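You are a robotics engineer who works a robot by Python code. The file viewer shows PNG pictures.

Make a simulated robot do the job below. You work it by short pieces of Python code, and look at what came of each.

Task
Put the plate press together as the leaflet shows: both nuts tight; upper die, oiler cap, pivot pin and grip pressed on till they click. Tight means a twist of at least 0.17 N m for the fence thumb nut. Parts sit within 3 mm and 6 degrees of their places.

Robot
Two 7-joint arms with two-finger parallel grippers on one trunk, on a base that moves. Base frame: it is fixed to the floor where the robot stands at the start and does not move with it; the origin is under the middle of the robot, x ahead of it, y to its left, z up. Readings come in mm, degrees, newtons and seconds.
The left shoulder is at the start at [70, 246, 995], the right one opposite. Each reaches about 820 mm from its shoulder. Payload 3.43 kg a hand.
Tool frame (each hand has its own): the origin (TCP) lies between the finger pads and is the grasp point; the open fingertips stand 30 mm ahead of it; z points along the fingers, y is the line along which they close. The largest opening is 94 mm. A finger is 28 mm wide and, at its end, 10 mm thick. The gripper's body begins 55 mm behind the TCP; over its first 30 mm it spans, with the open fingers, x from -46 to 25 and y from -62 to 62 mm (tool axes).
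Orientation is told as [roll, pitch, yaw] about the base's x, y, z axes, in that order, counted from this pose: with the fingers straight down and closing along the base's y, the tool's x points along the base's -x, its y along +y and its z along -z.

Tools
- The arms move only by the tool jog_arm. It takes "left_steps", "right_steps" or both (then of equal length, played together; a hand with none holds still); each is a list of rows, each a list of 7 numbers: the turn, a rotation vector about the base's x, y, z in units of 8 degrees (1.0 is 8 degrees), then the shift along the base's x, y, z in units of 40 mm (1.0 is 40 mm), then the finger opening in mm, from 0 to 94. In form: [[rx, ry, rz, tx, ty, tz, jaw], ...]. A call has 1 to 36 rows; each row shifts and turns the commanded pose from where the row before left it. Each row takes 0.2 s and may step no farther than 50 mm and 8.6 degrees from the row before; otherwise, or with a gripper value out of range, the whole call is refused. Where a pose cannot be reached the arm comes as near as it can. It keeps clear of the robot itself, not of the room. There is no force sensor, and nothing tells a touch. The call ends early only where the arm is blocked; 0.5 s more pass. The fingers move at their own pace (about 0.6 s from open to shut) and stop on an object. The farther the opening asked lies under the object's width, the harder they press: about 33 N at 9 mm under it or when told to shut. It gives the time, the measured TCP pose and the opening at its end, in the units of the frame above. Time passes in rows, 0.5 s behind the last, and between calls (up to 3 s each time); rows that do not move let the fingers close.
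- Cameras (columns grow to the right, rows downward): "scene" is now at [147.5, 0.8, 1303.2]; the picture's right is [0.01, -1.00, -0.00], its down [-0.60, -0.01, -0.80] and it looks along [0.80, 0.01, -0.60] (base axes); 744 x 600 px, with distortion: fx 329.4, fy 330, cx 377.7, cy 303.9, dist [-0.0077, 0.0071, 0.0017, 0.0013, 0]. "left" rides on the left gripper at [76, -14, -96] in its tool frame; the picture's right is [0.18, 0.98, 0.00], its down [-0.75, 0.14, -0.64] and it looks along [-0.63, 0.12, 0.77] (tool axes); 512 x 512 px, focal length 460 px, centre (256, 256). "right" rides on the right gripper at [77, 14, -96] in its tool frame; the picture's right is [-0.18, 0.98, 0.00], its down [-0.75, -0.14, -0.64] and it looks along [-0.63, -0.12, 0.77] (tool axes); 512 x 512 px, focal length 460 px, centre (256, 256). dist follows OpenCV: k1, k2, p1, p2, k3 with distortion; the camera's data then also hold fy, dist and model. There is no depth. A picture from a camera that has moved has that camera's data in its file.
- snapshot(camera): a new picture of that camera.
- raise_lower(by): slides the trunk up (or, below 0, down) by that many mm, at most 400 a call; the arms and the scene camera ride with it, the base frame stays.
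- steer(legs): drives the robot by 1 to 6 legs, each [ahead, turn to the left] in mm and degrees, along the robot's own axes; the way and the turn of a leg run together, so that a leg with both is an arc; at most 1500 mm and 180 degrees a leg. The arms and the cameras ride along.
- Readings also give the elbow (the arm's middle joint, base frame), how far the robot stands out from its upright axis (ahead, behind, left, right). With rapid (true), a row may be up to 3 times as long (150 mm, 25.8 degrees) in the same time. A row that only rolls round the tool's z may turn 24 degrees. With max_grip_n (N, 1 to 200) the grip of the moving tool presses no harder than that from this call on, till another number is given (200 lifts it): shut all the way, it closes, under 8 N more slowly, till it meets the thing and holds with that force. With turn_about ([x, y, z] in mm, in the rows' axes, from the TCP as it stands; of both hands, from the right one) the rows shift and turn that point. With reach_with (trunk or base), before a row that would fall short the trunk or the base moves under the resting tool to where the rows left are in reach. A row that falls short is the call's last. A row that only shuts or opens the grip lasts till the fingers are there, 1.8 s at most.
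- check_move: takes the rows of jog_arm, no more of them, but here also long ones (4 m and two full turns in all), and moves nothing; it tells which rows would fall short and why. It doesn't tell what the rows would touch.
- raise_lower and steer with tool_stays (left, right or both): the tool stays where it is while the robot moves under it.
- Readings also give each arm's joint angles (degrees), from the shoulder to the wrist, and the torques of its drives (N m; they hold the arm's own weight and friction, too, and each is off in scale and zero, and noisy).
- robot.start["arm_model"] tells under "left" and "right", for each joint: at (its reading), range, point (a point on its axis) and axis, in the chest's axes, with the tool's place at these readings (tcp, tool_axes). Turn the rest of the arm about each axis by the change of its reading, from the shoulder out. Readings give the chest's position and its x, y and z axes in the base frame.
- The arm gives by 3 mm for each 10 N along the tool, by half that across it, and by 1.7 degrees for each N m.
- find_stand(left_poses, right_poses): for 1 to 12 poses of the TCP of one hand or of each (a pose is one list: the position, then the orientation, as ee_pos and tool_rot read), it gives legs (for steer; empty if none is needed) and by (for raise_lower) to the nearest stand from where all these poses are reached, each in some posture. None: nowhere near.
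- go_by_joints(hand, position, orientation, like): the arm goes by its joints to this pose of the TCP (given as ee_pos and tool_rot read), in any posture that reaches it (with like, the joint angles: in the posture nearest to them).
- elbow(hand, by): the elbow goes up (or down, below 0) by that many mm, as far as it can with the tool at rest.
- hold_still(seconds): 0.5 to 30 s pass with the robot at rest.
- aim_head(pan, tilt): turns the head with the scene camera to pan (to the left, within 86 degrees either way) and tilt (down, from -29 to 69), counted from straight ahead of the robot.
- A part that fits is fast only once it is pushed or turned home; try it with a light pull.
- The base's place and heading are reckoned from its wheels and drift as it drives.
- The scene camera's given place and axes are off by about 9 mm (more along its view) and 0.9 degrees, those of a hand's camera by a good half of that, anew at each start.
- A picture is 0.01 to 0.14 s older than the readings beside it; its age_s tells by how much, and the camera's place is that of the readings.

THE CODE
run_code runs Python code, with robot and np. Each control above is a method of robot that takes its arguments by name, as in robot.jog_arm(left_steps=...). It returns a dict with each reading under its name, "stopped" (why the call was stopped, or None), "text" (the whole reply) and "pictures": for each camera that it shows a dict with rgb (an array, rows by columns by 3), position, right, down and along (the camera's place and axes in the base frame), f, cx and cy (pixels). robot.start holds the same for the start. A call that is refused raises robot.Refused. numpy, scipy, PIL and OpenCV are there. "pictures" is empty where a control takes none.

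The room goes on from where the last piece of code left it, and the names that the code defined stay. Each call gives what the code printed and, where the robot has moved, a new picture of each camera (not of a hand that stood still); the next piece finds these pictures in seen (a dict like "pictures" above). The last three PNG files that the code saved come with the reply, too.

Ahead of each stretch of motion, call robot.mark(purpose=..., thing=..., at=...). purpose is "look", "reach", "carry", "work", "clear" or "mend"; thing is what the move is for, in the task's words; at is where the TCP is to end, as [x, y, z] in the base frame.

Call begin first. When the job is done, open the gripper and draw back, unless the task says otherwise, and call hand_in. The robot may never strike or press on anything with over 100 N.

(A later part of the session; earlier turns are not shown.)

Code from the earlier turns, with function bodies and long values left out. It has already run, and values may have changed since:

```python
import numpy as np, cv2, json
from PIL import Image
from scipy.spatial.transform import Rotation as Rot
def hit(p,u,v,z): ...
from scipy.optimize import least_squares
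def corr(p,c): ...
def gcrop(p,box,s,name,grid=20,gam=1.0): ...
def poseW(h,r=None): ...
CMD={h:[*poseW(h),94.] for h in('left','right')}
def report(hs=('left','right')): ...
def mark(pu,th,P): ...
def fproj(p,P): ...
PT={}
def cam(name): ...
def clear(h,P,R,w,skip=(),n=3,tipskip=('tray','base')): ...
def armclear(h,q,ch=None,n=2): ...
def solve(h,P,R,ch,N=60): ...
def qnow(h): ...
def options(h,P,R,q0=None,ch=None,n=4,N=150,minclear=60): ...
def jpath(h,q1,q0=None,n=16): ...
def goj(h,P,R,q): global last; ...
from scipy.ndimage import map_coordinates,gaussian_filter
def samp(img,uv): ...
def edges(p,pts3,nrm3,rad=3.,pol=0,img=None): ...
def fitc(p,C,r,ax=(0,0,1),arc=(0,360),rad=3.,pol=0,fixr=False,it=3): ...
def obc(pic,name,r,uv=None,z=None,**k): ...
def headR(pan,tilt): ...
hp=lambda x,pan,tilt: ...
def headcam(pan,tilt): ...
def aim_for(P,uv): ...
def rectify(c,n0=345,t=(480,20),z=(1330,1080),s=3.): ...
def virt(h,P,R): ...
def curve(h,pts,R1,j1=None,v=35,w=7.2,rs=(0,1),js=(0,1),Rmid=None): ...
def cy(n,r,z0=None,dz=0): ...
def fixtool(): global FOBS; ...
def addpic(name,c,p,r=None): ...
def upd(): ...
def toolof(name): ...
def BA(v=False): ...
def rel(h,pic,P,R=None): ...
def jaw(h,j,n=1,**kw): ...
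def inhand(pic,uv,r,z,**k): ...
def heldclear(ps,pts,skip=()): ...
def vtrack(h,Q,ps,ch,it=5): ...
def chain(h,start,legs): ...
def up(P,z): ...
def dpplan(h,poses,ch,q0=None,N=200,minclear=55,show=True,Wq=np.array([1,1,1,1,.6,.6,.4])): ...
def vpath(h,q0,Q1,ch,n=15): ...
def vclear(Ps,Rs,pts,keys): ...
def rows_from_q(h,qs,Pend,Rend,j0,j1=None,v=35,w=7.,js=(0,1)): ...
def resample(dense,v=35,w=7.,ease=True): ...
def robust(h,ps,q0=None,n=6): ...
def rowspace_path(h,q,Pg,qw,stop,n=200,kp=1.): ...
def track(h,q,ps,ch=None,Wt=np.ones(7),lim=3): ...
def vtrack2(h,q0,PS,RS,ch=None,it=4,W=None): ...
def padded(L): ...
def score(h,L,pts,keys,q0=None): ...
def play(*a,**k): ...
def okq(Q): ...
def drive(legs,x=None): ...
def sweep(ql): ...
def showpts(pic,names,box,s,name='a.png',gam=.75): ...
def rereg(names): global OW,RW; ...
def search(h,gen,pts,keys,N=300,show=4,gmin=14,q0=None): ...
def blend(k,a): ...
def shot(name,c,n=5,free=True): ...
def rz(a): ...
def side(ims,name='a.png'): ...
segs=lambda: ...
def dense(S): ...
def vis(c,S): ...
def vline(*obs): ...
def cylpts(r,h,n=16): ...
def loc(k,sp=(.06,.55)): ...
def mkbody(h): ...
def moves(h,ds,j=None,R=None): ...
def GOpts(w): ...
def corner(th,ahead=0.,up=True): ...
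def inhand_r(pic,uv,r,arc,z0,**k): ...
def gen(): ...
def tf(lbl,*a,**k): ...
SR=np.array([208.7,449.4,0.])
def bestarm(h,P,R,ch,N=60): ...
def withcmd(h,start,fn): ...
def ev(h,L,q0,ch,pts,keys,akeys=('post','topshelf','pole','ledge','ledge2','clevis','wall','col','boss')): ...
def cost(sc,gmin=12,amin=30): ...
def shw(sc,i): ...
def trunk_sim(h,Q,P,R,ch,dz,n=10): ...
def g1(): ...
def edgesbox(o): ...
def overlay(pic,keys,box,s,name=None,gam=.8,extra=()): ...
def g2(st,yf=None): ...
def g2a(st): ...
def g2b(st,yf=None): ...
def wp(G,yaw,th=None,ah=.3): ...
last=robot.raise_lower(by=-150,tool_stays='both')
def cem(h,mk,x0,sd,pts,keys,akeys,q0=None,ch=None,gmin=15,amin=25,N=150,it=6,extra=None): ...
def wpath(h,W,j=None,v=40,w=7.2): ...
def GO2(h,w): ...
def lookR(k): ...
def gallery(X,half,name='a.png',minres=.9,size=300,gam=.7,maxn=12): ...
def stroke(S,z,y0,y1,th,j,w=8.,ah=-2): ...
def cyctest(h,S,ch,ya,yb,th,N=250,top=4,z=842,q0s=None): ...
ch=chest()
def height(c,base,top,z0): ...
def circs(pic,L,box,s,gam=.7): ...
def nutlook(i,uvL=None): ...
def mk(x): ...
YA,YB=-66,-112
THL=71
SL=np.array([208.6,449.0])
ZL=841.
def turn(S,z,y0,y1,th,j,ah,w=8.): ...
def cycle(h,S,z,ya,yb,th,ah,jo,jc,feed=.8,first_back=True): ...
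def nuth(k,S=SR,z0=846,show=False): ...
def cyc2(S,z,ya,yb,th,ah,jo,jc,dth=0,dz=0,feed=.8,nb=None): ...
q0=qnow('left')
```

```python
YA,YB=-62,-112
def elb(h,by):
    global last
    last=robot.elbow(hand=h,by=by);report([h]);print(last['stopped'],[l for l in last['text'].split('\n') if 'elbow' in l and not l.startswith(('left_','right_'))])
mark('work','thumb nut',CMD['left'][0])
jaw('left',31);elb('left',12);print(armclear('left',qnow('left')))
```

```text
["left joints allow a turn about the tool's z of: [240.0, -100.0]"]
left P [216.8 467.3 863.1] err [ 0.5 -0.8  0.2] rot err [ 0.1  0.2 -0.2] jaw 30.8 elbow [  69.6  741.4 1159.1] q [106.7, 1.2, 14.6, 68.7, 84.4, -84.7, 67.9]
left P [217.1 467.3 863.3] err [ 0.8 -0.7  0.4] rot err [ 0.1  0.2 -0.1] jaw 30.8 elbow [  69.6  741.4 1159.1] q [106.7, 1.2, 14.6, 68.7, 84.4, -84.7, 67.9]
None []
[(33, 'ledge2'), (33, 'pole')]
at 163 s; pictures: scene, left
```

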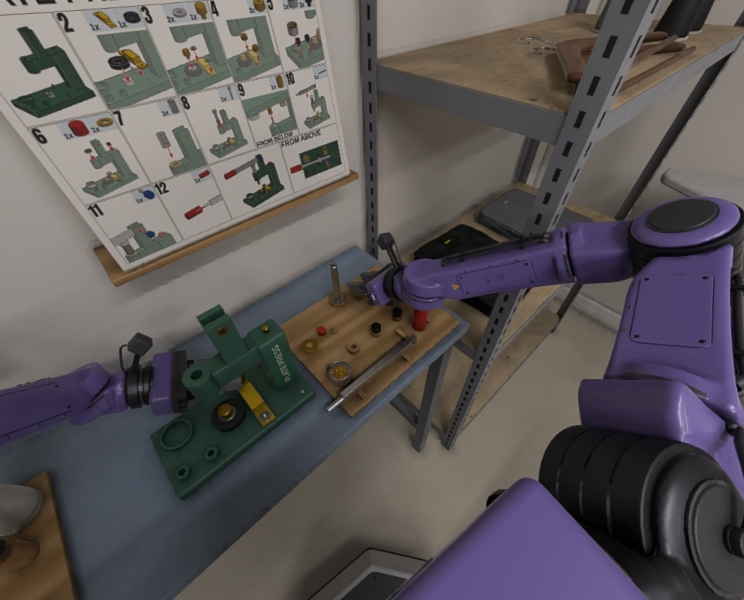

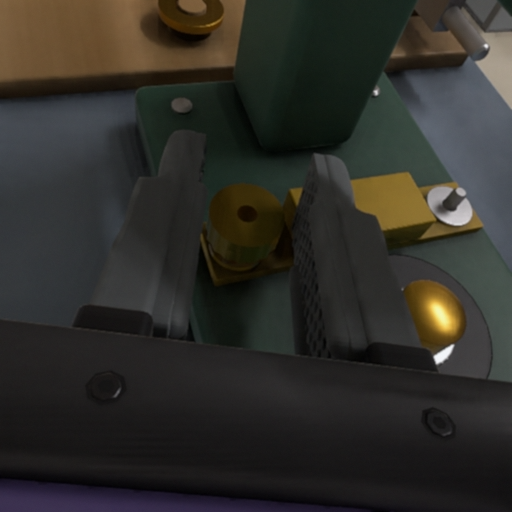

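```python
ZL=840.6
play(left=turn(SL,ZL,YB,YA,THL,31,-2.5,8.4));elb('left',25);print(last['text'][-400:])
```

```text
["left joints allow a turn about the tool's z of: [80.0, -240.0]"]
left P [199.2 466.4 862.7] err [ 0.2 -0.7 -0.6] rot err [ 0.2 -0.1 -0.2] jaw 30.8 elbow [  53.   771.6 1218.6] q [119.0, 8.4, 23.1, 110.8, 148.2, -53.6, 4.2]
left P [199.6 466.4 863. ] err [ 0.6 -0.7 -0.3] rot err [ 0.1 -0.2 -0.2] jaw 30.8 elbow [  29.   696.9 1242.2] q [124.3, -8.4, 13.0, 110.7, 156.1, -66.7, 22.7]
None []
.7, 87.1]
right_joint torques: [8.43, -3.56, 12.68, -0.27, -0.28, -0.18, 0.0]
right_elbow: [575.1, 197.6, 1153.5]
trunk travel left (down, up): [-685.0, 155.0]
robot x, y, heading: [764.7, 709.2, -39.8]
stands out: [621.0, 272.0, 309.0, 589.0]
chest position: [764.6, 706.6, 1104.4]
chest axes: [[0.7678, -0.6407, 0.0], [0.6407, 0.7678, 0.0004], [-0.0002, -0.0003, 1.0]]
head pan, tilt: [-34.7, 48.9]
at 166 s; pictures: scene, left
```

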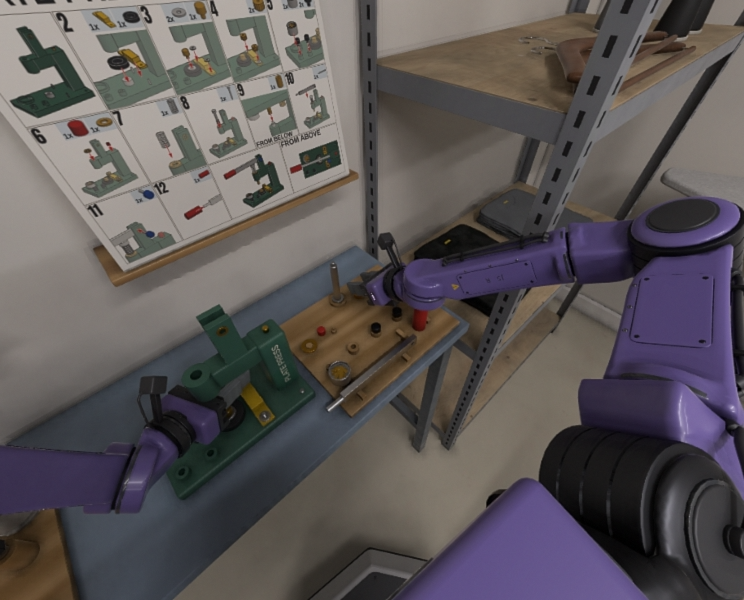

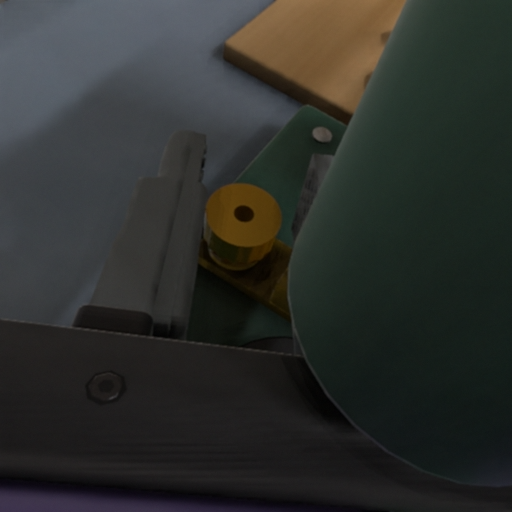

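```python
def cyc3(S,z,ya,yb,th,ah,jo,jc,feed=.7):
    a=wp([S[0],S[1],z],ya,th,ah);ps=[(*a,jc)]
    t=turn(S,z,ya,yb,th,jc,ah,8.4);ps+=[(p[0]-[0,0,feed*min(1,(i+1)/2)],p[1],p[2]) for i,p in enumerate(t)]
    ps+=[ps[-1],(ps[-1][0],ps[-1][1],jo)]+turn(S,z,yb,ya,th,jo,ah,8.4);return ps+[ps[-1]]
NP=64
def nxt(h,**k):
    global NP
    NP+=1;n=h[0].upper()+str(NP);shot(n,h,**k);return n
ks=[nxt('left')];nuth(ks[-1])
for i in range(3):
    play(left=cyc3(SL,ZL,YA,YB,THL,-2.5,31,19)*2)
    if last['stopped']:break
    ks.append(nxt('left'));nuth(ks[-1])
side([gcrop(cam(k),(195,175,295,285),3.7,None,10,.6) for k in ks])
```

```text
L65 hole px [243.5 213.2] top by pose 847.56 (2.4) washer lower edge 828.4 => top 845.05
["left joints allow a turn about the tool's z of: [50.0, -240.0]"]
left P [199.5 466.7 862.2] err [ 0.5 -0.4 -1.1] rot err [0.1 0.1 0. ] jaw 30.9 elbow [  42.6  727.1 1236.9] q [122.8, -2.2, 16.5, 110.8, 153.1, -62.0, 16.3]
L66 hole px [244.9 211.4] top by pose 848.04 (0.7) washer lower edge 828.5 => top 845.44
["left joints allow a turn about the tool's z of: [60.0, -240.0]"]
left P [198.2 466.7 863.8] err [-0.7 -0.5  0.5] rot err [ 0.   0.2 -0.1] jaw 30.9 elbow [  46.4  744.6 1230.8] q [121.1, 2.1, 19.0, 110.5, 150.6, -58.7, 11.9]
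L67 hole px [245.1 212.8] top by pose 848.76 (0.8) washer lower edge 822.6 => top 851.64
["left joints allow a turn about the tool's z of: [80.0, -240.0]"]
left P [198.7 466.9 863.5] err [-0.3 -0.2  0.2] rot err [ 0.1  0.3 -0. ] jaw 30.8 elbow [  52.3  765.9 1221.2] q [119.6, 6.2, 21.5, 110.4, 148.6, -55.2, 7.5]
L68 hole px [246.4 212.6] top by pose 847.52 (0.6) washer lower edge 828.4 => top 845.01
at 191 s; pictures: scene, a.png
```

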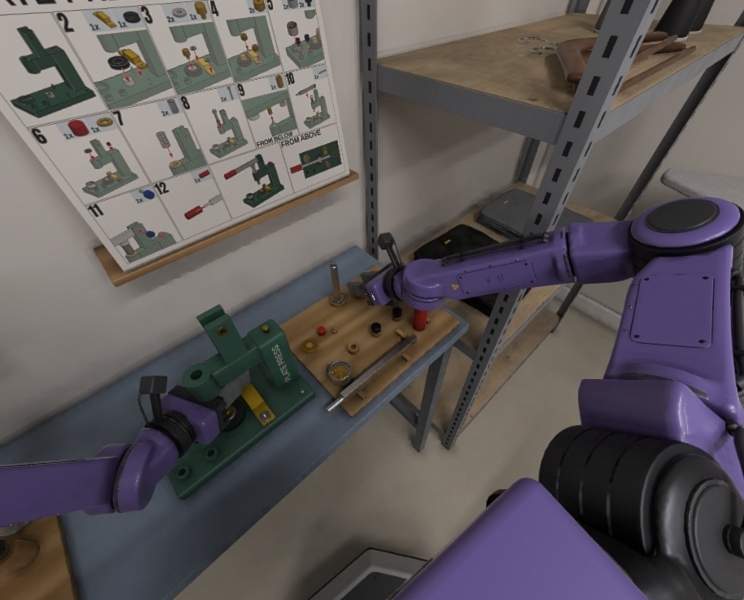

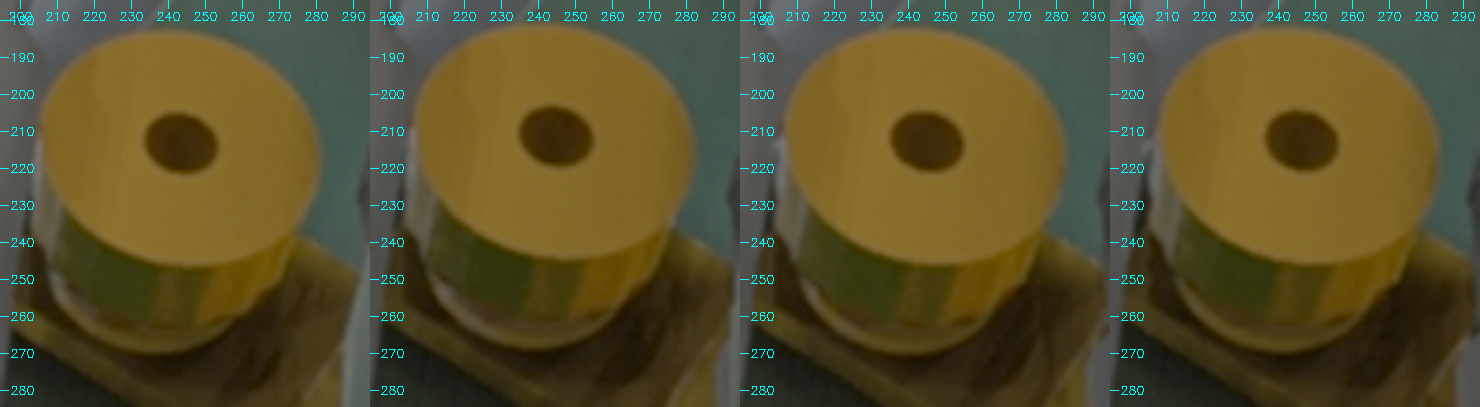

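```python
def unwrap(k,S=SR,zt=846,amid=None,span=75,r=12.4,hh=22,s=10):
    c=cam(k);C,r_,e=fitc(c,np.array([S[0],S[1],zt]),3.2,rad=4,pol=1,it=4);C,r_,e=fitc(c,C,3.2,rad=2,pol=1)
    if amid is None: d=c['position'][:2]-C[:2];amid=np.degrees(np.arctan2(d[1],d[0]))
    a=np.radians(np.arange(amid+span,amid-span,-.2));z=np.arange(zt+2,zt-hh,-1/s)
    A,Z=np.meshgrid(a,z);X=np.stack([C[0]+r*np.cos(A),C[1]+r*np.sin(A),Z],-1).reshape(-1,3)
    im=samp(c['rgb'].astype(float),fproj(c,X)).reshape(*A.shape,3);im=(255*np.clip(im/90,0,1)**.7).astype(np.uint8).copy();cv2.putText(im,k,(5,15),0,.5,(255,255,255),1)
    for x in range(0,im.shape[1],50):cv2.line(im,(x,im.shape[0]-8),(x,im.shape[0]),(0,255,255),1)
    return im
A_=np.vstack([unwrap(k,amid=115) for k in('L58','L59','L65','L66','L67','L68')]);B_=np.vstack([unwrap(k,amid=70) for k in('L60','L61','L62','L63','L63','L63')])
side([A_,B_])
```

```text
at 191 s; pictures: a.png
```

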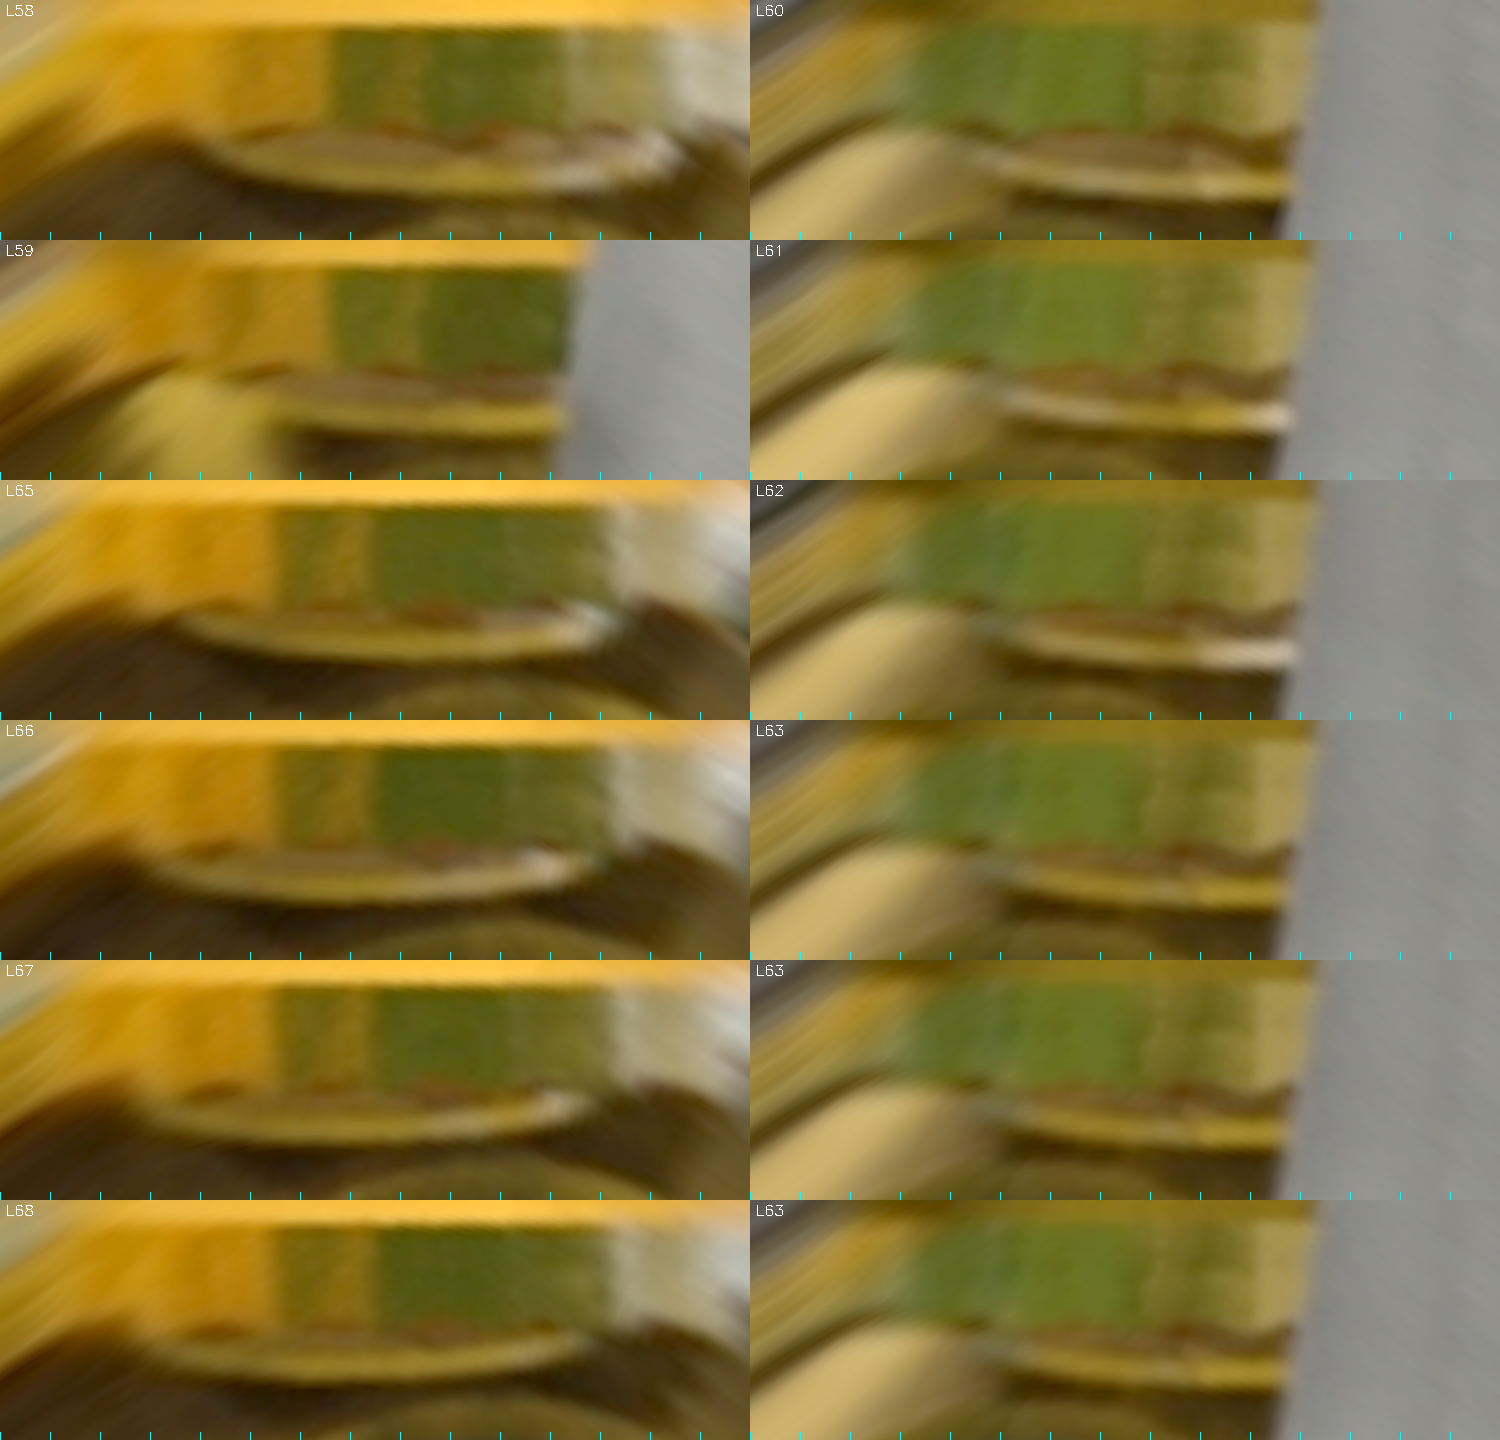

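```python
def rd(h):
    P,R=poseW(h);e=np.degrees(Rot.from_matrix(R@CMD[h][1].T).as_rotvec());return e.round(2),np.array(last[h+'_joint torques'])
a=wp([*SL,ZL-.3],YA,THL,-2.5)
play(left=[(*a,19)]);r0=rd('left');k0=nxt('left',free=False)
play(left=turn(SL,ZL-.5,YA,YA-11.2,THL,19,-2.5,6));r1=rd('left');k1=nxt('left',free=False)
play(left=turn(SL,ZL-.5,YA-11.2,YA-33.7,THL,19,-2.5,6));r2=rd('left');k2=nxt('left',free=False)
for r_ in(r0,r1,r2):print(*r_)
side([np.vstack([unwrap(k,amid=100) for k in('L68',k0,k1,k2)])])
```

```text
["left joints allow a turn about the tool's z of: [80.0, -240.0]"]
left P [198.8 466.3 863.1] err [-0.1 -0.8  0.1] rot err [-0.   0.2 -0. ] jaw 21.5 elbow [  52.3  765.9 1221.2] q [119.7, 6.1, 21.5, 110.5, 148.9, -55.2, 7.3]
["left joints allow a turn about the tool's z of: [120.0, -260.0]"]
left P [203.1 468.4 861.3] err [ 0.5 -0.2 -1.5] rot err [-0.2 -0.1  0.1] jaw 21.5 elbow [  56.3  771.2 1218.4] q [118.4, 7.6, 19.4, 104.4, 126.4, -53.5, 20.4]
["left joints allow a turn about the tool's z of: [230.0, -120.0]"]
left P [211.4 470.8 861.7] err [ 0.8  1.3 -1.1] rot err [0.  0.1 0. ] jaw 21.5 elbow [  65.6  758.  1194.3] q [113.8, 4.2, 15.0, 86.6, 95.5, -67.4, 50.5]
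[-0.   0.2 -0. ] [14.2  0.8  4.8 -1.5 -0.2 -0.8  0.1]
[-0.2 -0.1  0.1] [12.9 -0.4  4.4 -1.4 -0.5 -0.4  0.1]
[0.  0.1 0. ] [15.6  0.2  3.9 -3.3  0.1 -0.8  0. ]
at 194 s; pictures: scene, left, a.png
```

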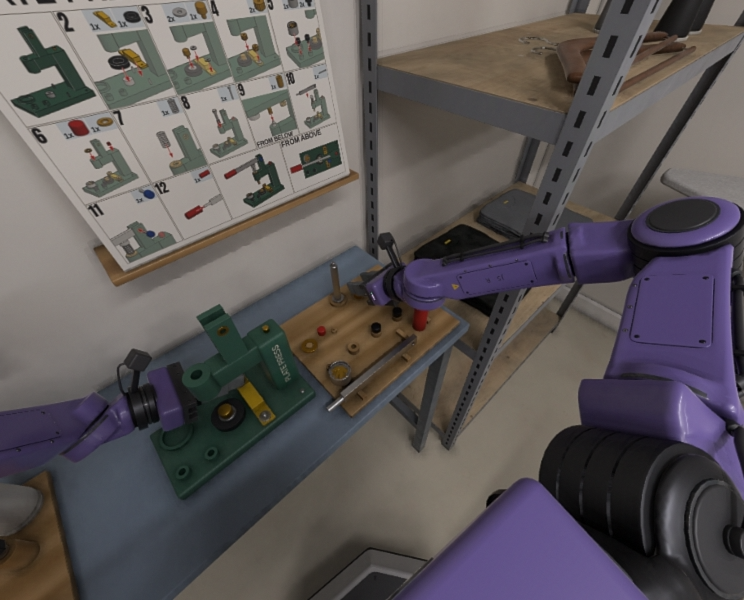

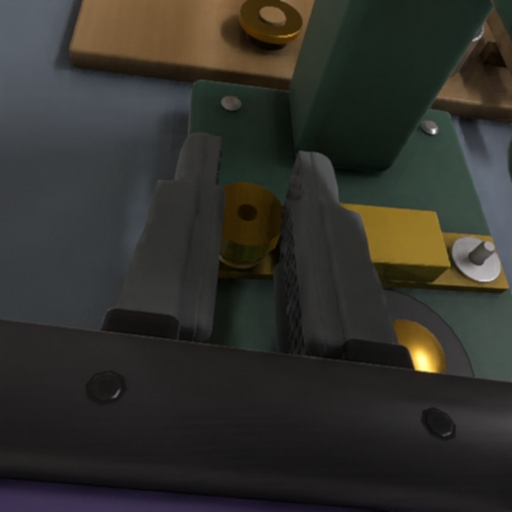

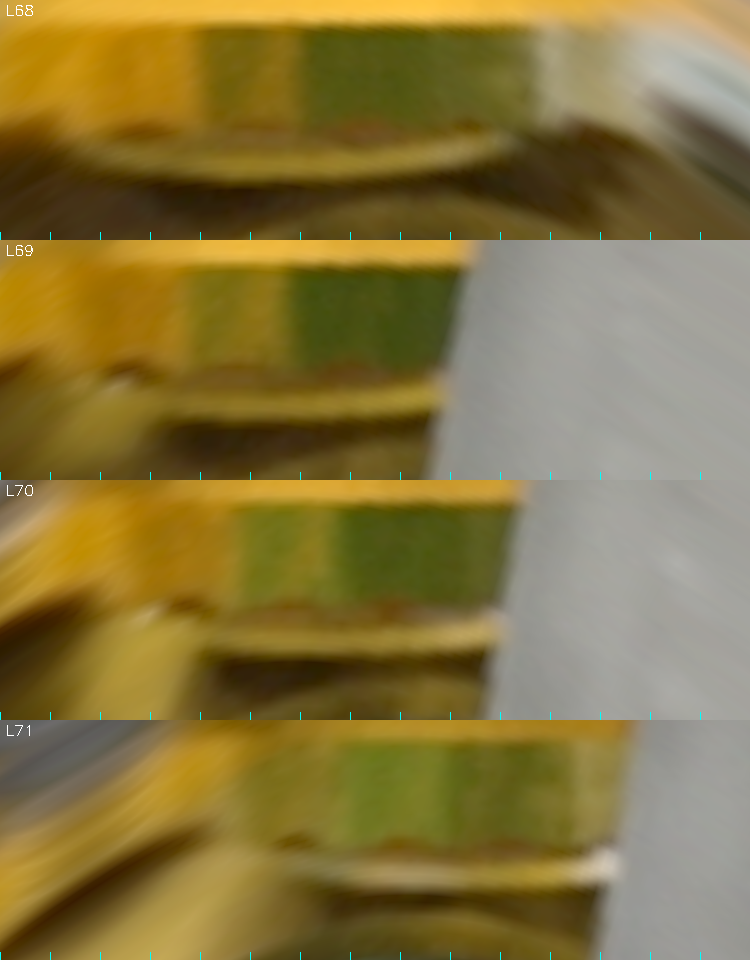

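```python
def landm(k):
    c=cam(k);W,r,e=fitc(c,PT['washFc'],10.15,rad=4,it=4,arc=(0,360));C,r_,e=fitc(c,np.array([208.7,449.4,846]),3.2,rad=4,pol=1,it=4);print(k,'washF',W.round(2),fproj(c,W)[0].round(2),'hole',fproj(c,C)[0].round(2),'pose',toolof(k)[0].round(1))
landm(k2)
play(left=moves('left',[(0,0,1.5),(0,0,3)]));k3=nxt('left',free=False);landm(k3);print(*rd('left'))
side([np.vstack([unwrap(k,amid=85) for k in(k2,k3)]),gcrop(cam(k2),(195,175,295,285),4,None,10,.6),gcrop(cam(k3),(195,175,295,285),4,None,10,.6)])
```

```text
L71 washF [115.6 449.3 827.4] [475.9 258.2] hole [246.9 212. ] pose [211.1 470.2 862.2]
["left joints allow a turn about the tool's z of: [230.0, -120.0]"]
left P [211.5 470.7 861.7] err [ 0.8  1.2 -4.1] rot err [0.2 0.  0.1] jaw 21.5 elbow [  63.8  755.4 1197.9] q [114.1, 4.2, 15.0, 86.9, 95.5, -67.2, 50.4]
L72 washF [115.6 449.3 827.4] [476.1 258.1] hole [246.9 212. ] pose [211.1 470.1 862.2]
[0.2 0.1 0.1] [19.7  0.9  5.9 -4.5  0.9 -1.4  0.1]
at 194 s; pictures: scene, a.png
```

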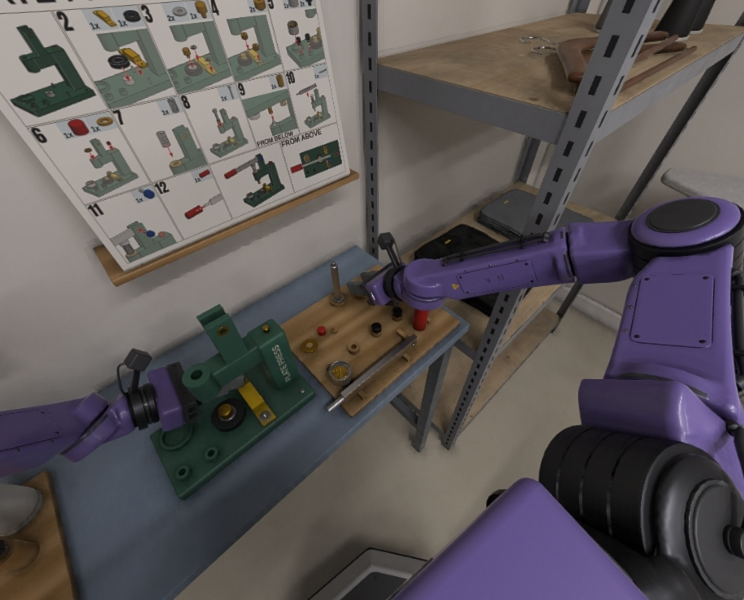

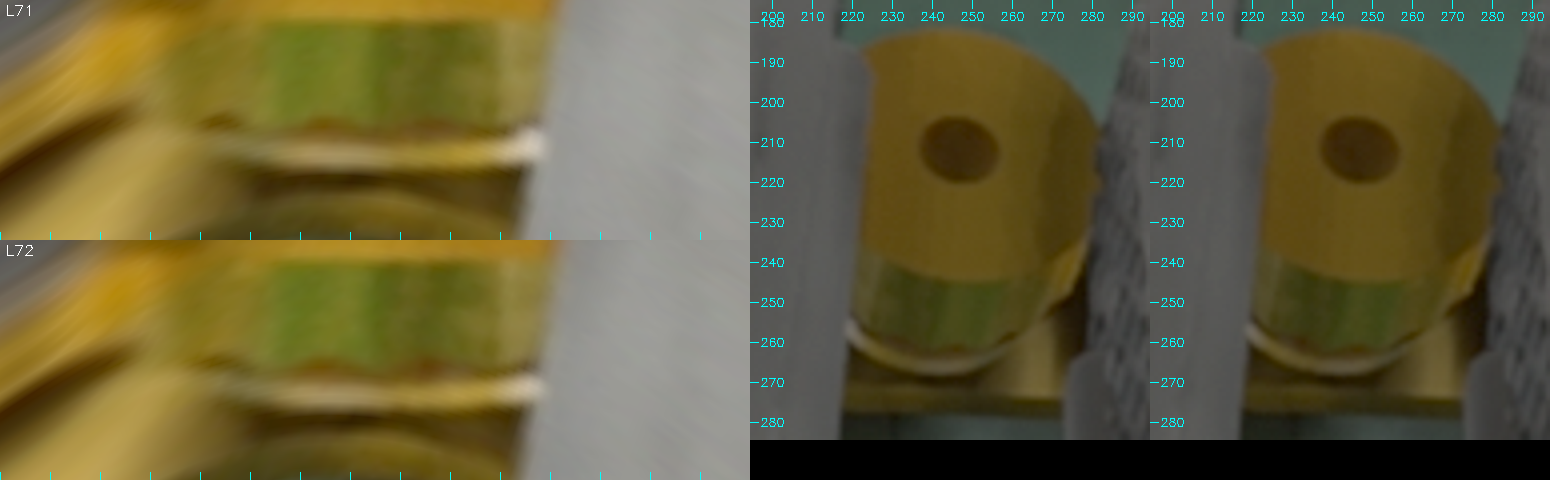

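```python
ps=moves('left',[(0,0,-3)])+turn(SL,ZL-.5,YA-33.7,YB,THL,19,-2.5,8.4)
play(left=ps);k4=nxt('left',free=False);print(*rd('left'))
def hgt(k,S=SR):
    "nut top over the tab: hole ray against the tab's near edge and end"
    c=cam(k);C,r_,e=fitc(c,np.array([S[0],S[1],846]),3.2,rad=4,pol=1,it=4);C,r_,e=fitc(c,C,3.2,rad=2,pol=1)
    n=np.linspace(S[0]-7,S[0]+7,15);X=np.c_[n,np.full(15,461.6),np.full(15,825.7)]
    img=gaussian_filter(c['rgb'].astype(float),(.4,.4,0));ds=np.arange(-4,6,.05);pr=np.array([samp(img,fproj(c,X+[0,d,0])).sum(1).mean() for d in ds]);return C,ds,pr
import matplotlib;matplotlib.use('Agg');import matplotlib.pyplot as plt
fig,ax=plt.subplots(1,2,figsize=(14,6))
for j,ks in enumerate((('L60','L61','L62','L63',k4),('L58','L65','L66','L67','L68'))):
    for k in ks:
        C,ds,pr=hgt(k);ax[j].plot(ds-(C[1]-449.4),pr,label=k)
    ax[j].legend();ax[j].grid()
plt.savefig('b.png',dpi=90)
side([np.vstack([unwrap(k,amid=70) for k in('L60','L63',k4)])])
```

```text
["left joints allow a turn about the tool's z of: [240.0, -100.0]"]
left P [217.6 468.1 862.9] err [1.3 0.  0.1] rot err [-0.1  0.1  0.1] jaw 21.5 elbow [  68.5  743.9 1159.8] q [106.6, 2.1, 15.5, 69.0, 83.3, -83.8, 67.4]
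[-0.1  0.1  0.1] [17.9  1.9  3.8 -4.8  0.8 -0.6 -0. ]
Traceback (most recent call last):
  File "code194", line 8, in <module>
    import matplotlib;matplotlib.use('Agg');import matplotlib.pyplot as plt
    ^^^^^^^^^^^^^^^^^
ModuleNotFoundError: No module named 'matplotlib'
at 195 s; pictures: scene, left
```

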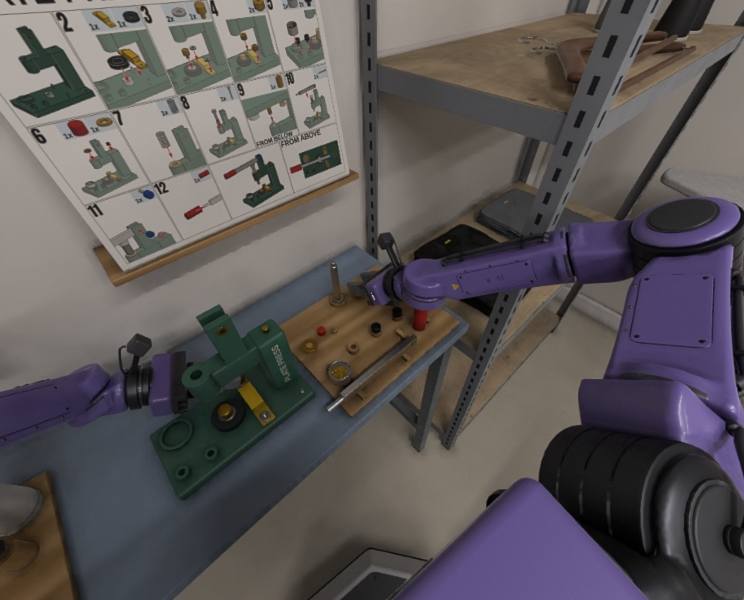

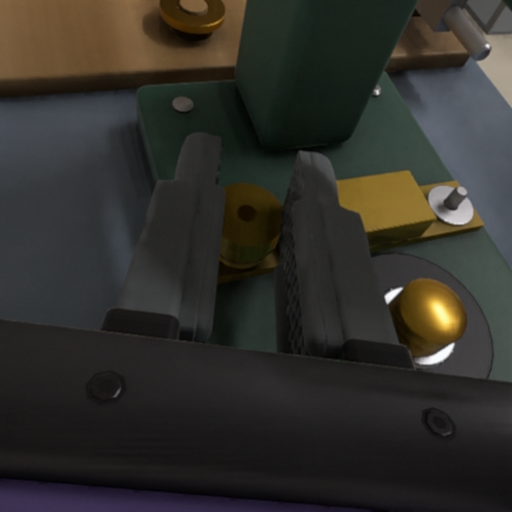

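```python
def match(ka,kb,uv,r=12,s=8):
    A=cam(ka)['rgb'].astype(np.float32).mean(2);Bm=cam(kb)['rgb'].astype(np.float32).mean(2);u,v=map(int,uv);up=4
    t=cv2.resize(A[v-r:v+r+1,u-r:u+r+1],None,fx=up,fy=up,interpolation=cv2.INTER_CUBIC);w=cv2.resize(Bm[max(v-r-s,0):v+r+s+1,u-r-s:u+r+s+1],None,fx=up,fy=up,interpolation=cv2.INTER_CUBIC)
    m=cv2.matchTemplate(w,t,cv2.TM_CCOEFF_NORMED);y,x=np.unravel_index(m.argmax(),m.shape);y=min(max(y,1),m.shape[0]-2);x=min(max(x,1),m.shape[1]-2)
    p=lambda a,b,c_:.5*(a-c_)/(a-2*b+c_)
    return np.array([u+(x+p(*m[y,x-1:x+2]))/up-s,v+(y+p(*m[y-1:y+2,x]))/up-s])
def relh(ref,ks,L,S=SR,z0=846.3):
    c0_=cam(ref);X=np.array([hit(c0_,int(u),int(v),z) for u,v,z in L]);out=[]
    for k in ks:
        Uv=np.array([match(ref,k,l[:2]) for l in L]);c=cam(k)
        s=least_squares(lambda x:np.r_[((fproj(corr(c0_,x),X)-Uv)/.15).ravel(),x/([.3]*3+[2]*3)],np.zeros(6),loss='soft_l1');cc=corr(c0_,s.x)
        C,_,_=fitc(c,np.array([S[0],S[1],z0]),3.2,rad=4,pol=1,it=4);C,_,_=fitc(c,C,3.2,rad=2,pol=1);uv=fproj(c,C)[0];Hh=hit(cc,*uv,z0)
        if k==ks[0]:H0=Hh
        zs=np.arange(835,852,.01);d=np.linalg.norm(fproj(cc,np.c_[np.full_like(zs,H0[0]),np.full_like(zs,H0[1]),zs])-uv,axis=1);print(k,'top %.2f'%zs[d.argmin()],'side %.1f'%d.min(),'res',np.abs(s.fun[:-6]*.15).max().round(2))
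LM=[(181,108,823),(450,208,827),(138,97,821),(228,282,825),(268,150,821),(410,178,838),(470,228,825)]
relh('L60',['L60','L61','L62','L63',k4],LM)
LM2=[(322,133,823),(305,107,821),(228,44,812),(205,264,825),(262,300,825)]
relh('L65',['L65','L66','L67','L68'],LM2,z0=845.2)
side([np.vstack([unwrap(k,amid=70) for k in('L60','L63',k4)])])
```

```text
L60 top 846.30 side 0.0 res 0.01
L61 top 845.69 side 0.7 res 0.24
L62 top 845.59 side 0.2 res 0.34
L63 top 845.28 side 0.4 res 0.42
L73 top 844.07 side 0.1 res 0.7
L65 top 845.20 side 0.0 res 0.01
L66 top 844.70 side 0.0 res 0.26
L67 top 844.30 side 0.1 res 0.39
L68 top 843.78 side 0.9 res 0.61
at 195 s; pictures: a.png
```

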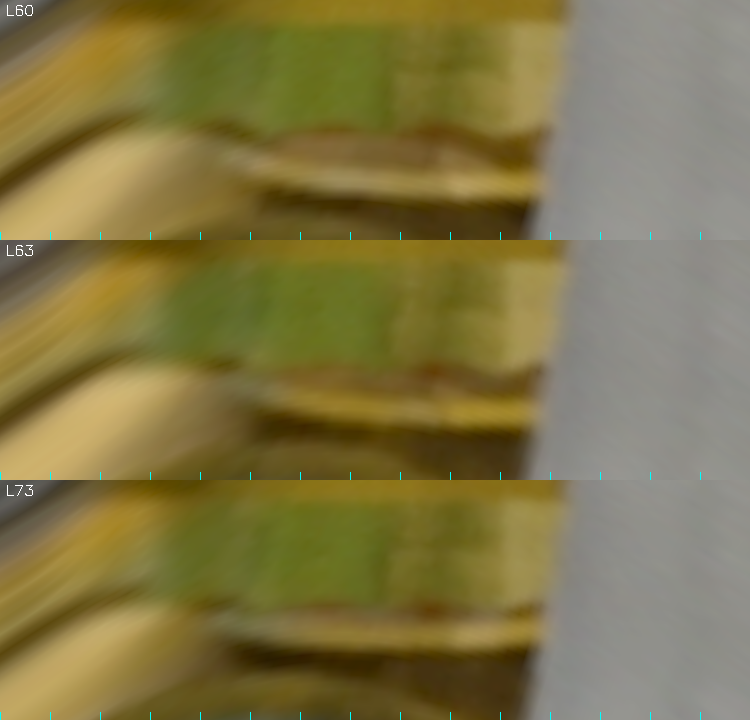

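```python
ZL=840.1
def back(h,S,z,ya,yb,th,ah,jo):
    P_,R_,_=CMD[h];return [(P_,R_,jo)]+turn(S,z,yb,ya,th,jo,ah,8.4)
def fwd(S,z,ya,yb,th,ah,jc,feed=.4):
    a=wp([S[0],S[1],z],ya,th,ah);t=turn(S,z,ya,yb,th,jc,ah,8.4);return [(*a,jc)]+[(p[0]-[0,0,feed*min(1,(i+1)/2)],p[1],p[2]) for i,p in enumerate(t)]
play(left=back('left',SL,ZL,YA,YB,THL,-2.5,31));elb('left',22)
play(left=fwd(SL,ZL,YA,YB,THL,-2.5,19));KS=[k4,nxt('left',free=False)];print(*rd('left'))
for i in range(4):
    b=back('left',SL,ZL,YA,YB,THL,-2.5,31);play(left=b+[b[-1]]+fwd(SL,ZL,YA,YB,THL,-2.5,19))
    KS.append(nxt('left',free=False));e,tq=rd('left');print(e,tq)
    if last['stopped'] or e[2]>.45:break
relh('L60',['L60']+KS,LM)
side([np.vstack([unwrap(k,amid=70,zt=844) for k in KS])])
```

```text
["left joints allow a turn about the tool's z of: [90.0, -240.0]"]
left P [198.6 467.4 861.5] err [-0.3  0.2 -1.3] rot err [-0.1 -0.2 -0.3] jaw 30.7 elbow [  57.2  776.1 1217.6] q [118.5, 8.7, 23.2, 110.4, 147.7, -53.6, 4.2]
left P [198.4 467.4 861.5] err [-0.6  0.3 -1.3] rot err [-0.1 -0.2 -0.4] jaw 30.7 elbow [  39.4  727.5 1234.4] q [122.5, -2.2, 16.4, 110.5, 152.7, -62.2, 16.1]
None []
["left joints allow a turn about the tool's z of: [240.0, -100.0]"]
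left P [216.5 468.1 861.5] err [ 0.2  0.1 -0.9] rot err [ 0.2 -0.1  0.1] jaw 21.6 elbow [  65.7  722.  1164.8] q [107.5, -3.2, 8.5, 68.8, 93.2, -88.9, 67.3]
[ 0.2 -0.1  0.1] [15.2  0.5  1.4 -4.  -0.1 -0.3  0. ]
["left joints allow a turn about the tool's z of: [240.0, -100.0]"]
left P [216.5 467.9 861.2] err [ 0.2 -0.1 -1.2] rot err [0.1 0.2 0.1] jaw 21.6 elbow [  66.1  725.7 1161. ] q [107.4, -1.7, 10.5, 69.0, 90.6, -87.5, 67.4]
[0.1 0.2 0.1] [15.8  0.5  2.3 -3.8 -0.1 -0.8  0.1]
["left joints allow a turn about the tool's z of: [240.0, -100.0]"]
left P [215.7 468.3 864.1] err [-0.6  0.3  1.7] rot err [-0.  -0.   0.2] jaw 21.6 elbow [  66.6  731.8 1164.3] q [107.4, -0.8, 11.7, 69.2, 88.9, -86.4, 67.1]
[-0.  -0.   0.2] [14.4  0.8  1.9 -2.8 -0.5 -0.8  0.1]
["left joints allow a turn about the tool's z of: [240.0, -100.0]"]
left P [216.5 468.7 862. ] err [ 0.2  0.7 -0.4] rot err [0.3 0.2 0.2] jaw 21.7 elbow [  69.4  739.7 1160.5] q [107.0, 0.4, 13.4, 68.9, 86.0, -85.0, 67.6]
[0.3 0.2 0.2] [17.2  1.3  2.1 -4.3  0.1 -0.7 -0. ]
["left joints allow a turn about the tool's z of: [240.0, -100.0]"]
left P [216.5 468.6 861.9] err [ 0.2  0.5 -0.5] rot err [-0.1  0.2  0.1] jaw 21.7 elbow [  72.4  743.5 1159.8] q [106.5, 1.7, 15.2, 68.8, 83.7, -84.0, 67.5]
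[-0.1  0.2  0.1] [16.3  0.5  2.9 -4.  -0.1 -0.8 -0.1]
L60 top 846.30 side 0.0 res 0.01
L73 top 844.07 side 0.1 res 0.7
L74 top 843.99 side 0.2 res 0.74
L75 top 844.13 side 0.3 res 0.91
L76 top 843.82 side 0.4 res 0.97
L77 top 843.79 side 0.1 res 0.85
L78 top 845.06 side 0.7 res 0.9
at 218 s; pictures: scene, a.png
```

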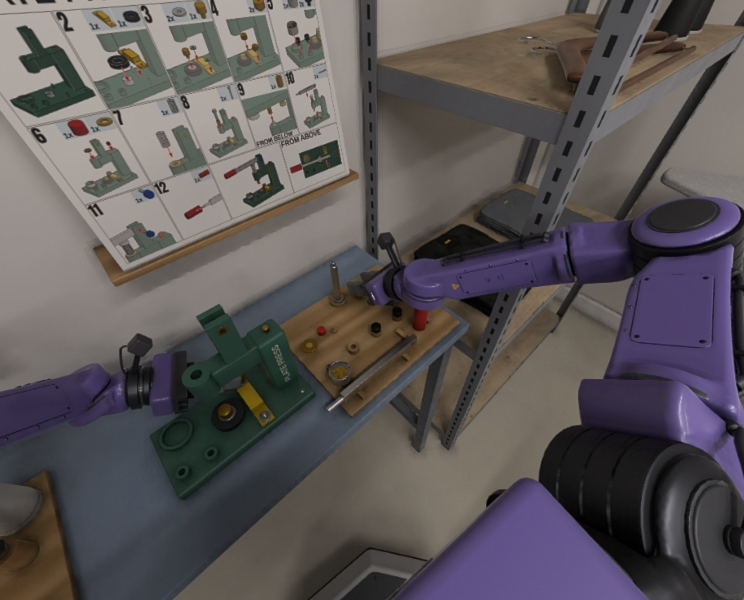

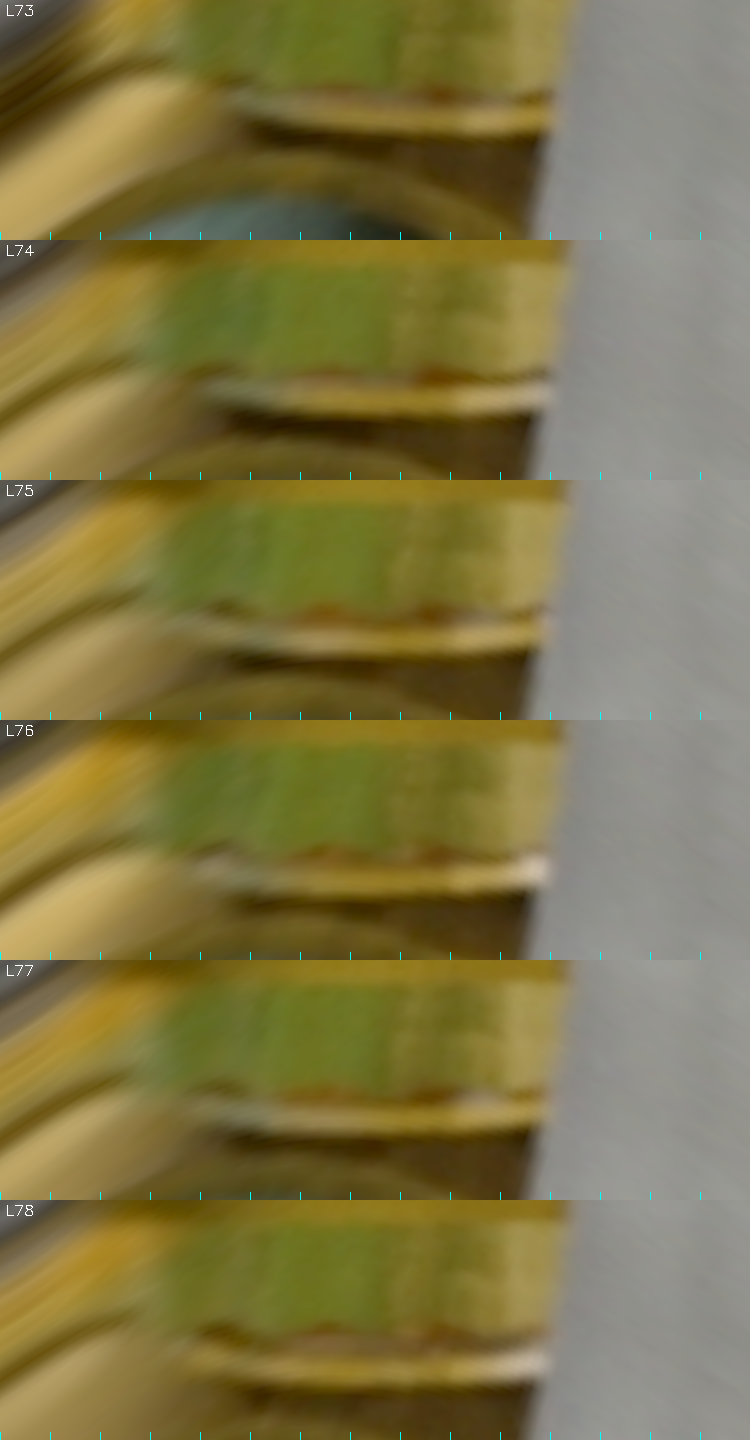

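```python
ims=[gcrop(cam(k),(200,170,310,300),4.5,None,10,.55) for k in('L60','L63','L73','L76','L77','L78')]
Image.fromarray(np.vstack([np.hstack(ims[:3]),np.hstack(ims[3:])])).save('a.png')
for k in ['L60','L61','L62','L63']+KS:
    c=cam(k);C,_,_=fitc(c,np.array([208.7,449.4,845]),3.2,rad=4,pol=1,it=5);C,r1,_=fitc(c,C,3.2,rad=2,pol=1)
    print(k,'hole',fproj(c,C)[0].round(1),[ (match('L60',k,l[:2])-np.array(l[:2])).round(1).tolist() for l in LM])
```

```text
L60 hole [245.1 223.5] [[0.0, 0.0], [0.0, -0.0], [-0.0, -0.0], [0.0, 0.0], [0.0, 0.0], [0.0, -0.0], [-0.0, -0.0]]
L61 hole [245.7 218.7] [[0.4, -2.0], [-1.5, -1.2], [0.2, -2.3], [0.5, -2.8], [0.0, -1.4], [-1.1, -1.2], [-1.7, -1.5]]
L62 hole [246.6 212.6] [[0.1, -3.0], [0.0, -3.6], [-0.0, -3.1], [0.5, -4.0], [0.2, -2.9], [-0.3, -3.9], [-0.3, -4.2]]
L63 hole [246.4 213.8] [[0.1, -2.8], [-0.8, -2.1], [-0.1, -3.0], [0.7, -3.3], [0.1, -2.2], [-0.7, -2.5], [-1.1, -2.8]]
L73 hole [246.7 212.8] [[1.2, -4.5], [1.4, -3.4], [1.0, -4.6], [1.1, -6.0], [1.5, -3.8], [0.8, -4.7], [1.2, -4.1]]
L74 hole [246.8 212.3] [[1.1, -5.6], [2.3, -4.3], [0.9, -5.7], [1.1, -6.5], [1.6, -4.8], [1.5, -5.8], [2.3, -5.2]]
L75 hole [246.7 212.8] [[1.1, -5.4], [2.4, -3.0], [0.8, -5.5], [1.1, -5.5], [1.8, -4.1], [1.5, -4.7], [2.4, -3.5]]
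L76 hole [246.1 214.4] [[1.3, -3.7], [1.7, -2.2], [1.5, -4.0], [1.0, -4.7], [1.6, -2.8], [0.8, -3.8], [2.1, -3.0]]
L77 hole [246.7 213.5] [[1.1, -6.1], [2.4, -3.1], [0.6, -6.5], [0.9, -5.4], [1.7, -4.8], [1.8, -4.8], [2.7, -3.5]]
L78 hole [246.5 214.2] [[0.8, -4.7], [2.5, -2.7], [0.5, -4.8], [0.7, -2.7], [1.7, -3.8], [3.2, -1.7], [2.2, -1.8]]
at 218 s; pictures: a.png
```

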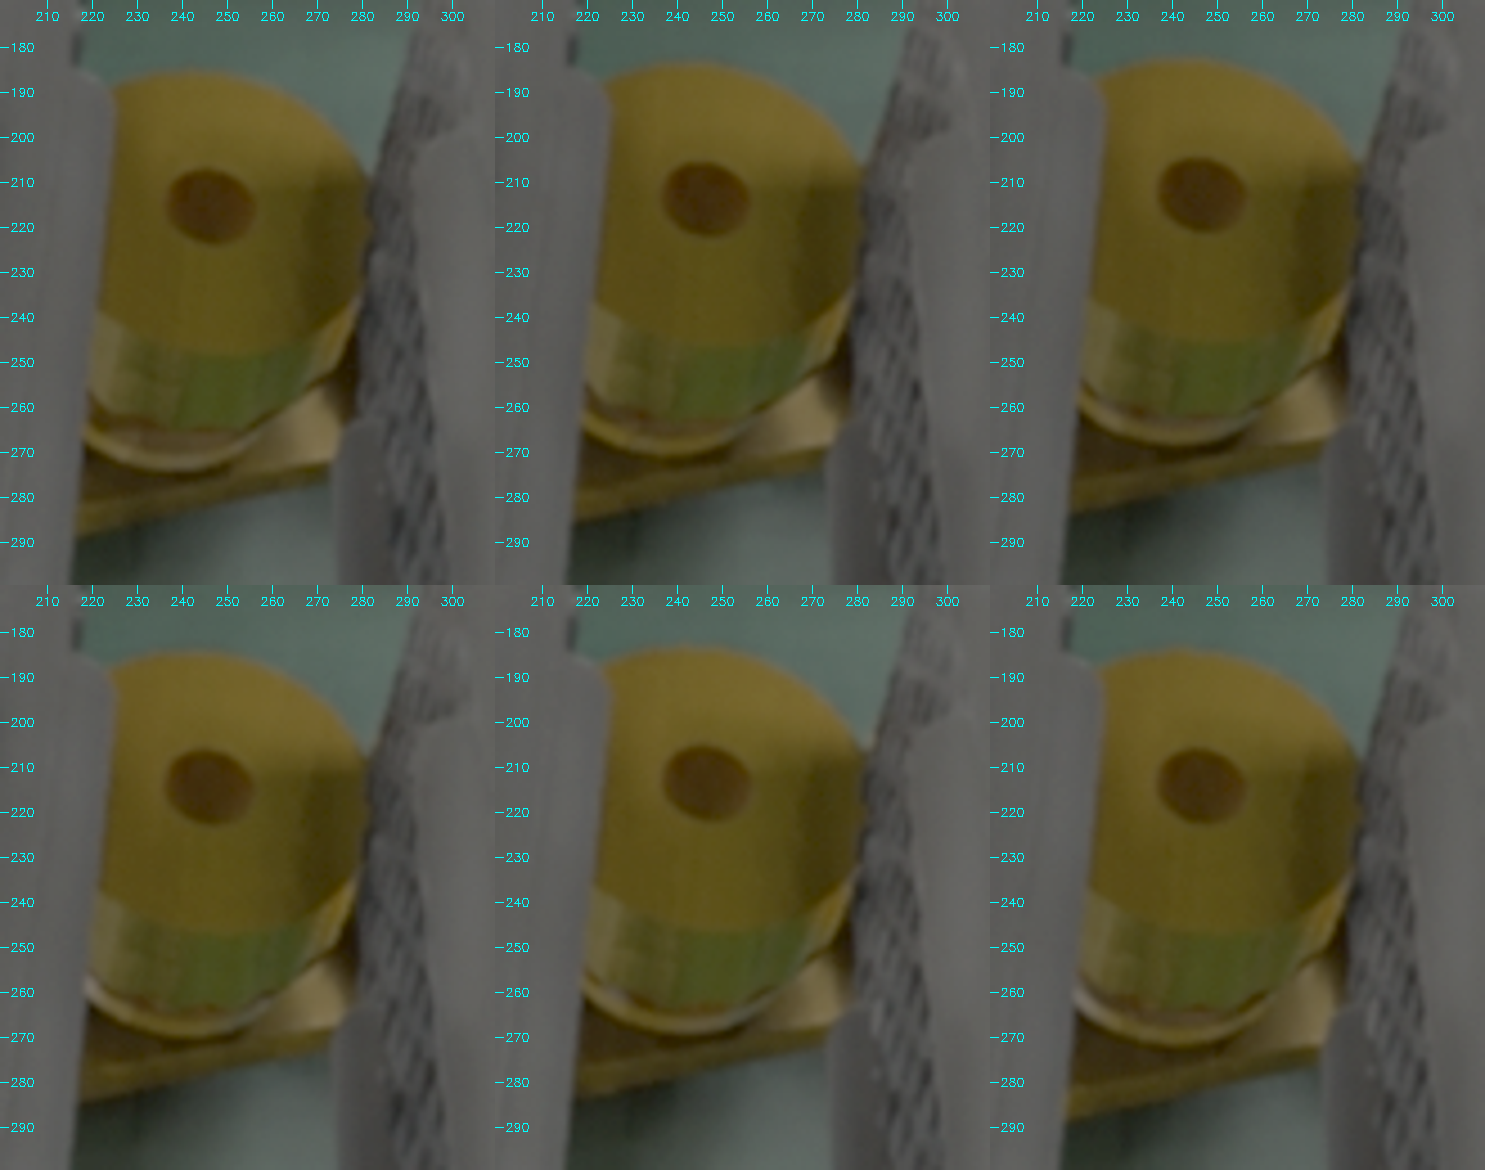

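```python
def relh(ref,ks,L,S=SR,z0=846.3,huv=(246.4,214)):
    c0_=cam(ref);X=np.array([hit(c0_,int(u),int(v),z) for u,v,z in L]);out=[]
    for k in ks:
        Uv=np.array([match(ref,k,l[:2]) for l in L]);c=cam(k)
        s=least_squares(lambda x:np.r_[((fproj(corr(c0_,x),X)-Uv)/.15).ravel(),x/([.2]*3+[2]*3)],np.zeros(6),loss='soft_l1');cc=corr(c0_,s.x)
        C,_,_=fitc(c,hit(c,*huv,z0),3.2,rad=4,pol=1,it=4);C,_,_=fitc(c,C,3.2,rad=2,pol=1);uv=fproj(c,C)[0];Hh=hit(cc,*uv,z0)
        if k==ks[0]:H0=Hh
        zs=np.arange(835,852,.01);d=np.linalg.norm(fproj(cc,np.c_[np.full_like(zs,H0[0]),np.full_like(zs,H0[1]),zs])-uv,axis=1);print(k,'top %.2f'%zs[d.argmin()],'side %.1f'%d.min(),'res',np.abs(s.fun[:-6]*.15).max().round(2),'cam z %.1f'%cc['position'][2])
LM=[(181,108,823),(138,97,821),(268,150,821),(345,143,821),(452,203,832),(190,24,824)]
relh('L60',['L60','L61','L62','L63']+KS,LM)
```

```text
L60 top 846.30 side 0.0 res 0.0 cam z 966.7
L61 top 846.03 side 0.4 res 0.29 cam z 967.4
L62 top 845.88 side 0.1 res 0.27 cam z 966.6
L63 top 845.74 side 0.3 res 0.26 cam z 966.9
L73 top 844.98 side 0.1 res 0.29 cam z 965.7
L74 top 844.90 side 0.8 res 0.25 cam z 965.4
L75 top 844.95 side 0.1 res 0.29 cam z 965.1
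L76 top 844.66 side 1.0 res 0.32 cam z 966.1
L77 top 844.71 side 0.7 res 0.14 cam z 965.5
L78 top 844.60 side 0.1 res 0.27 cam z 965.1
at 218 s; pictures: none, as the robot has not moved
```

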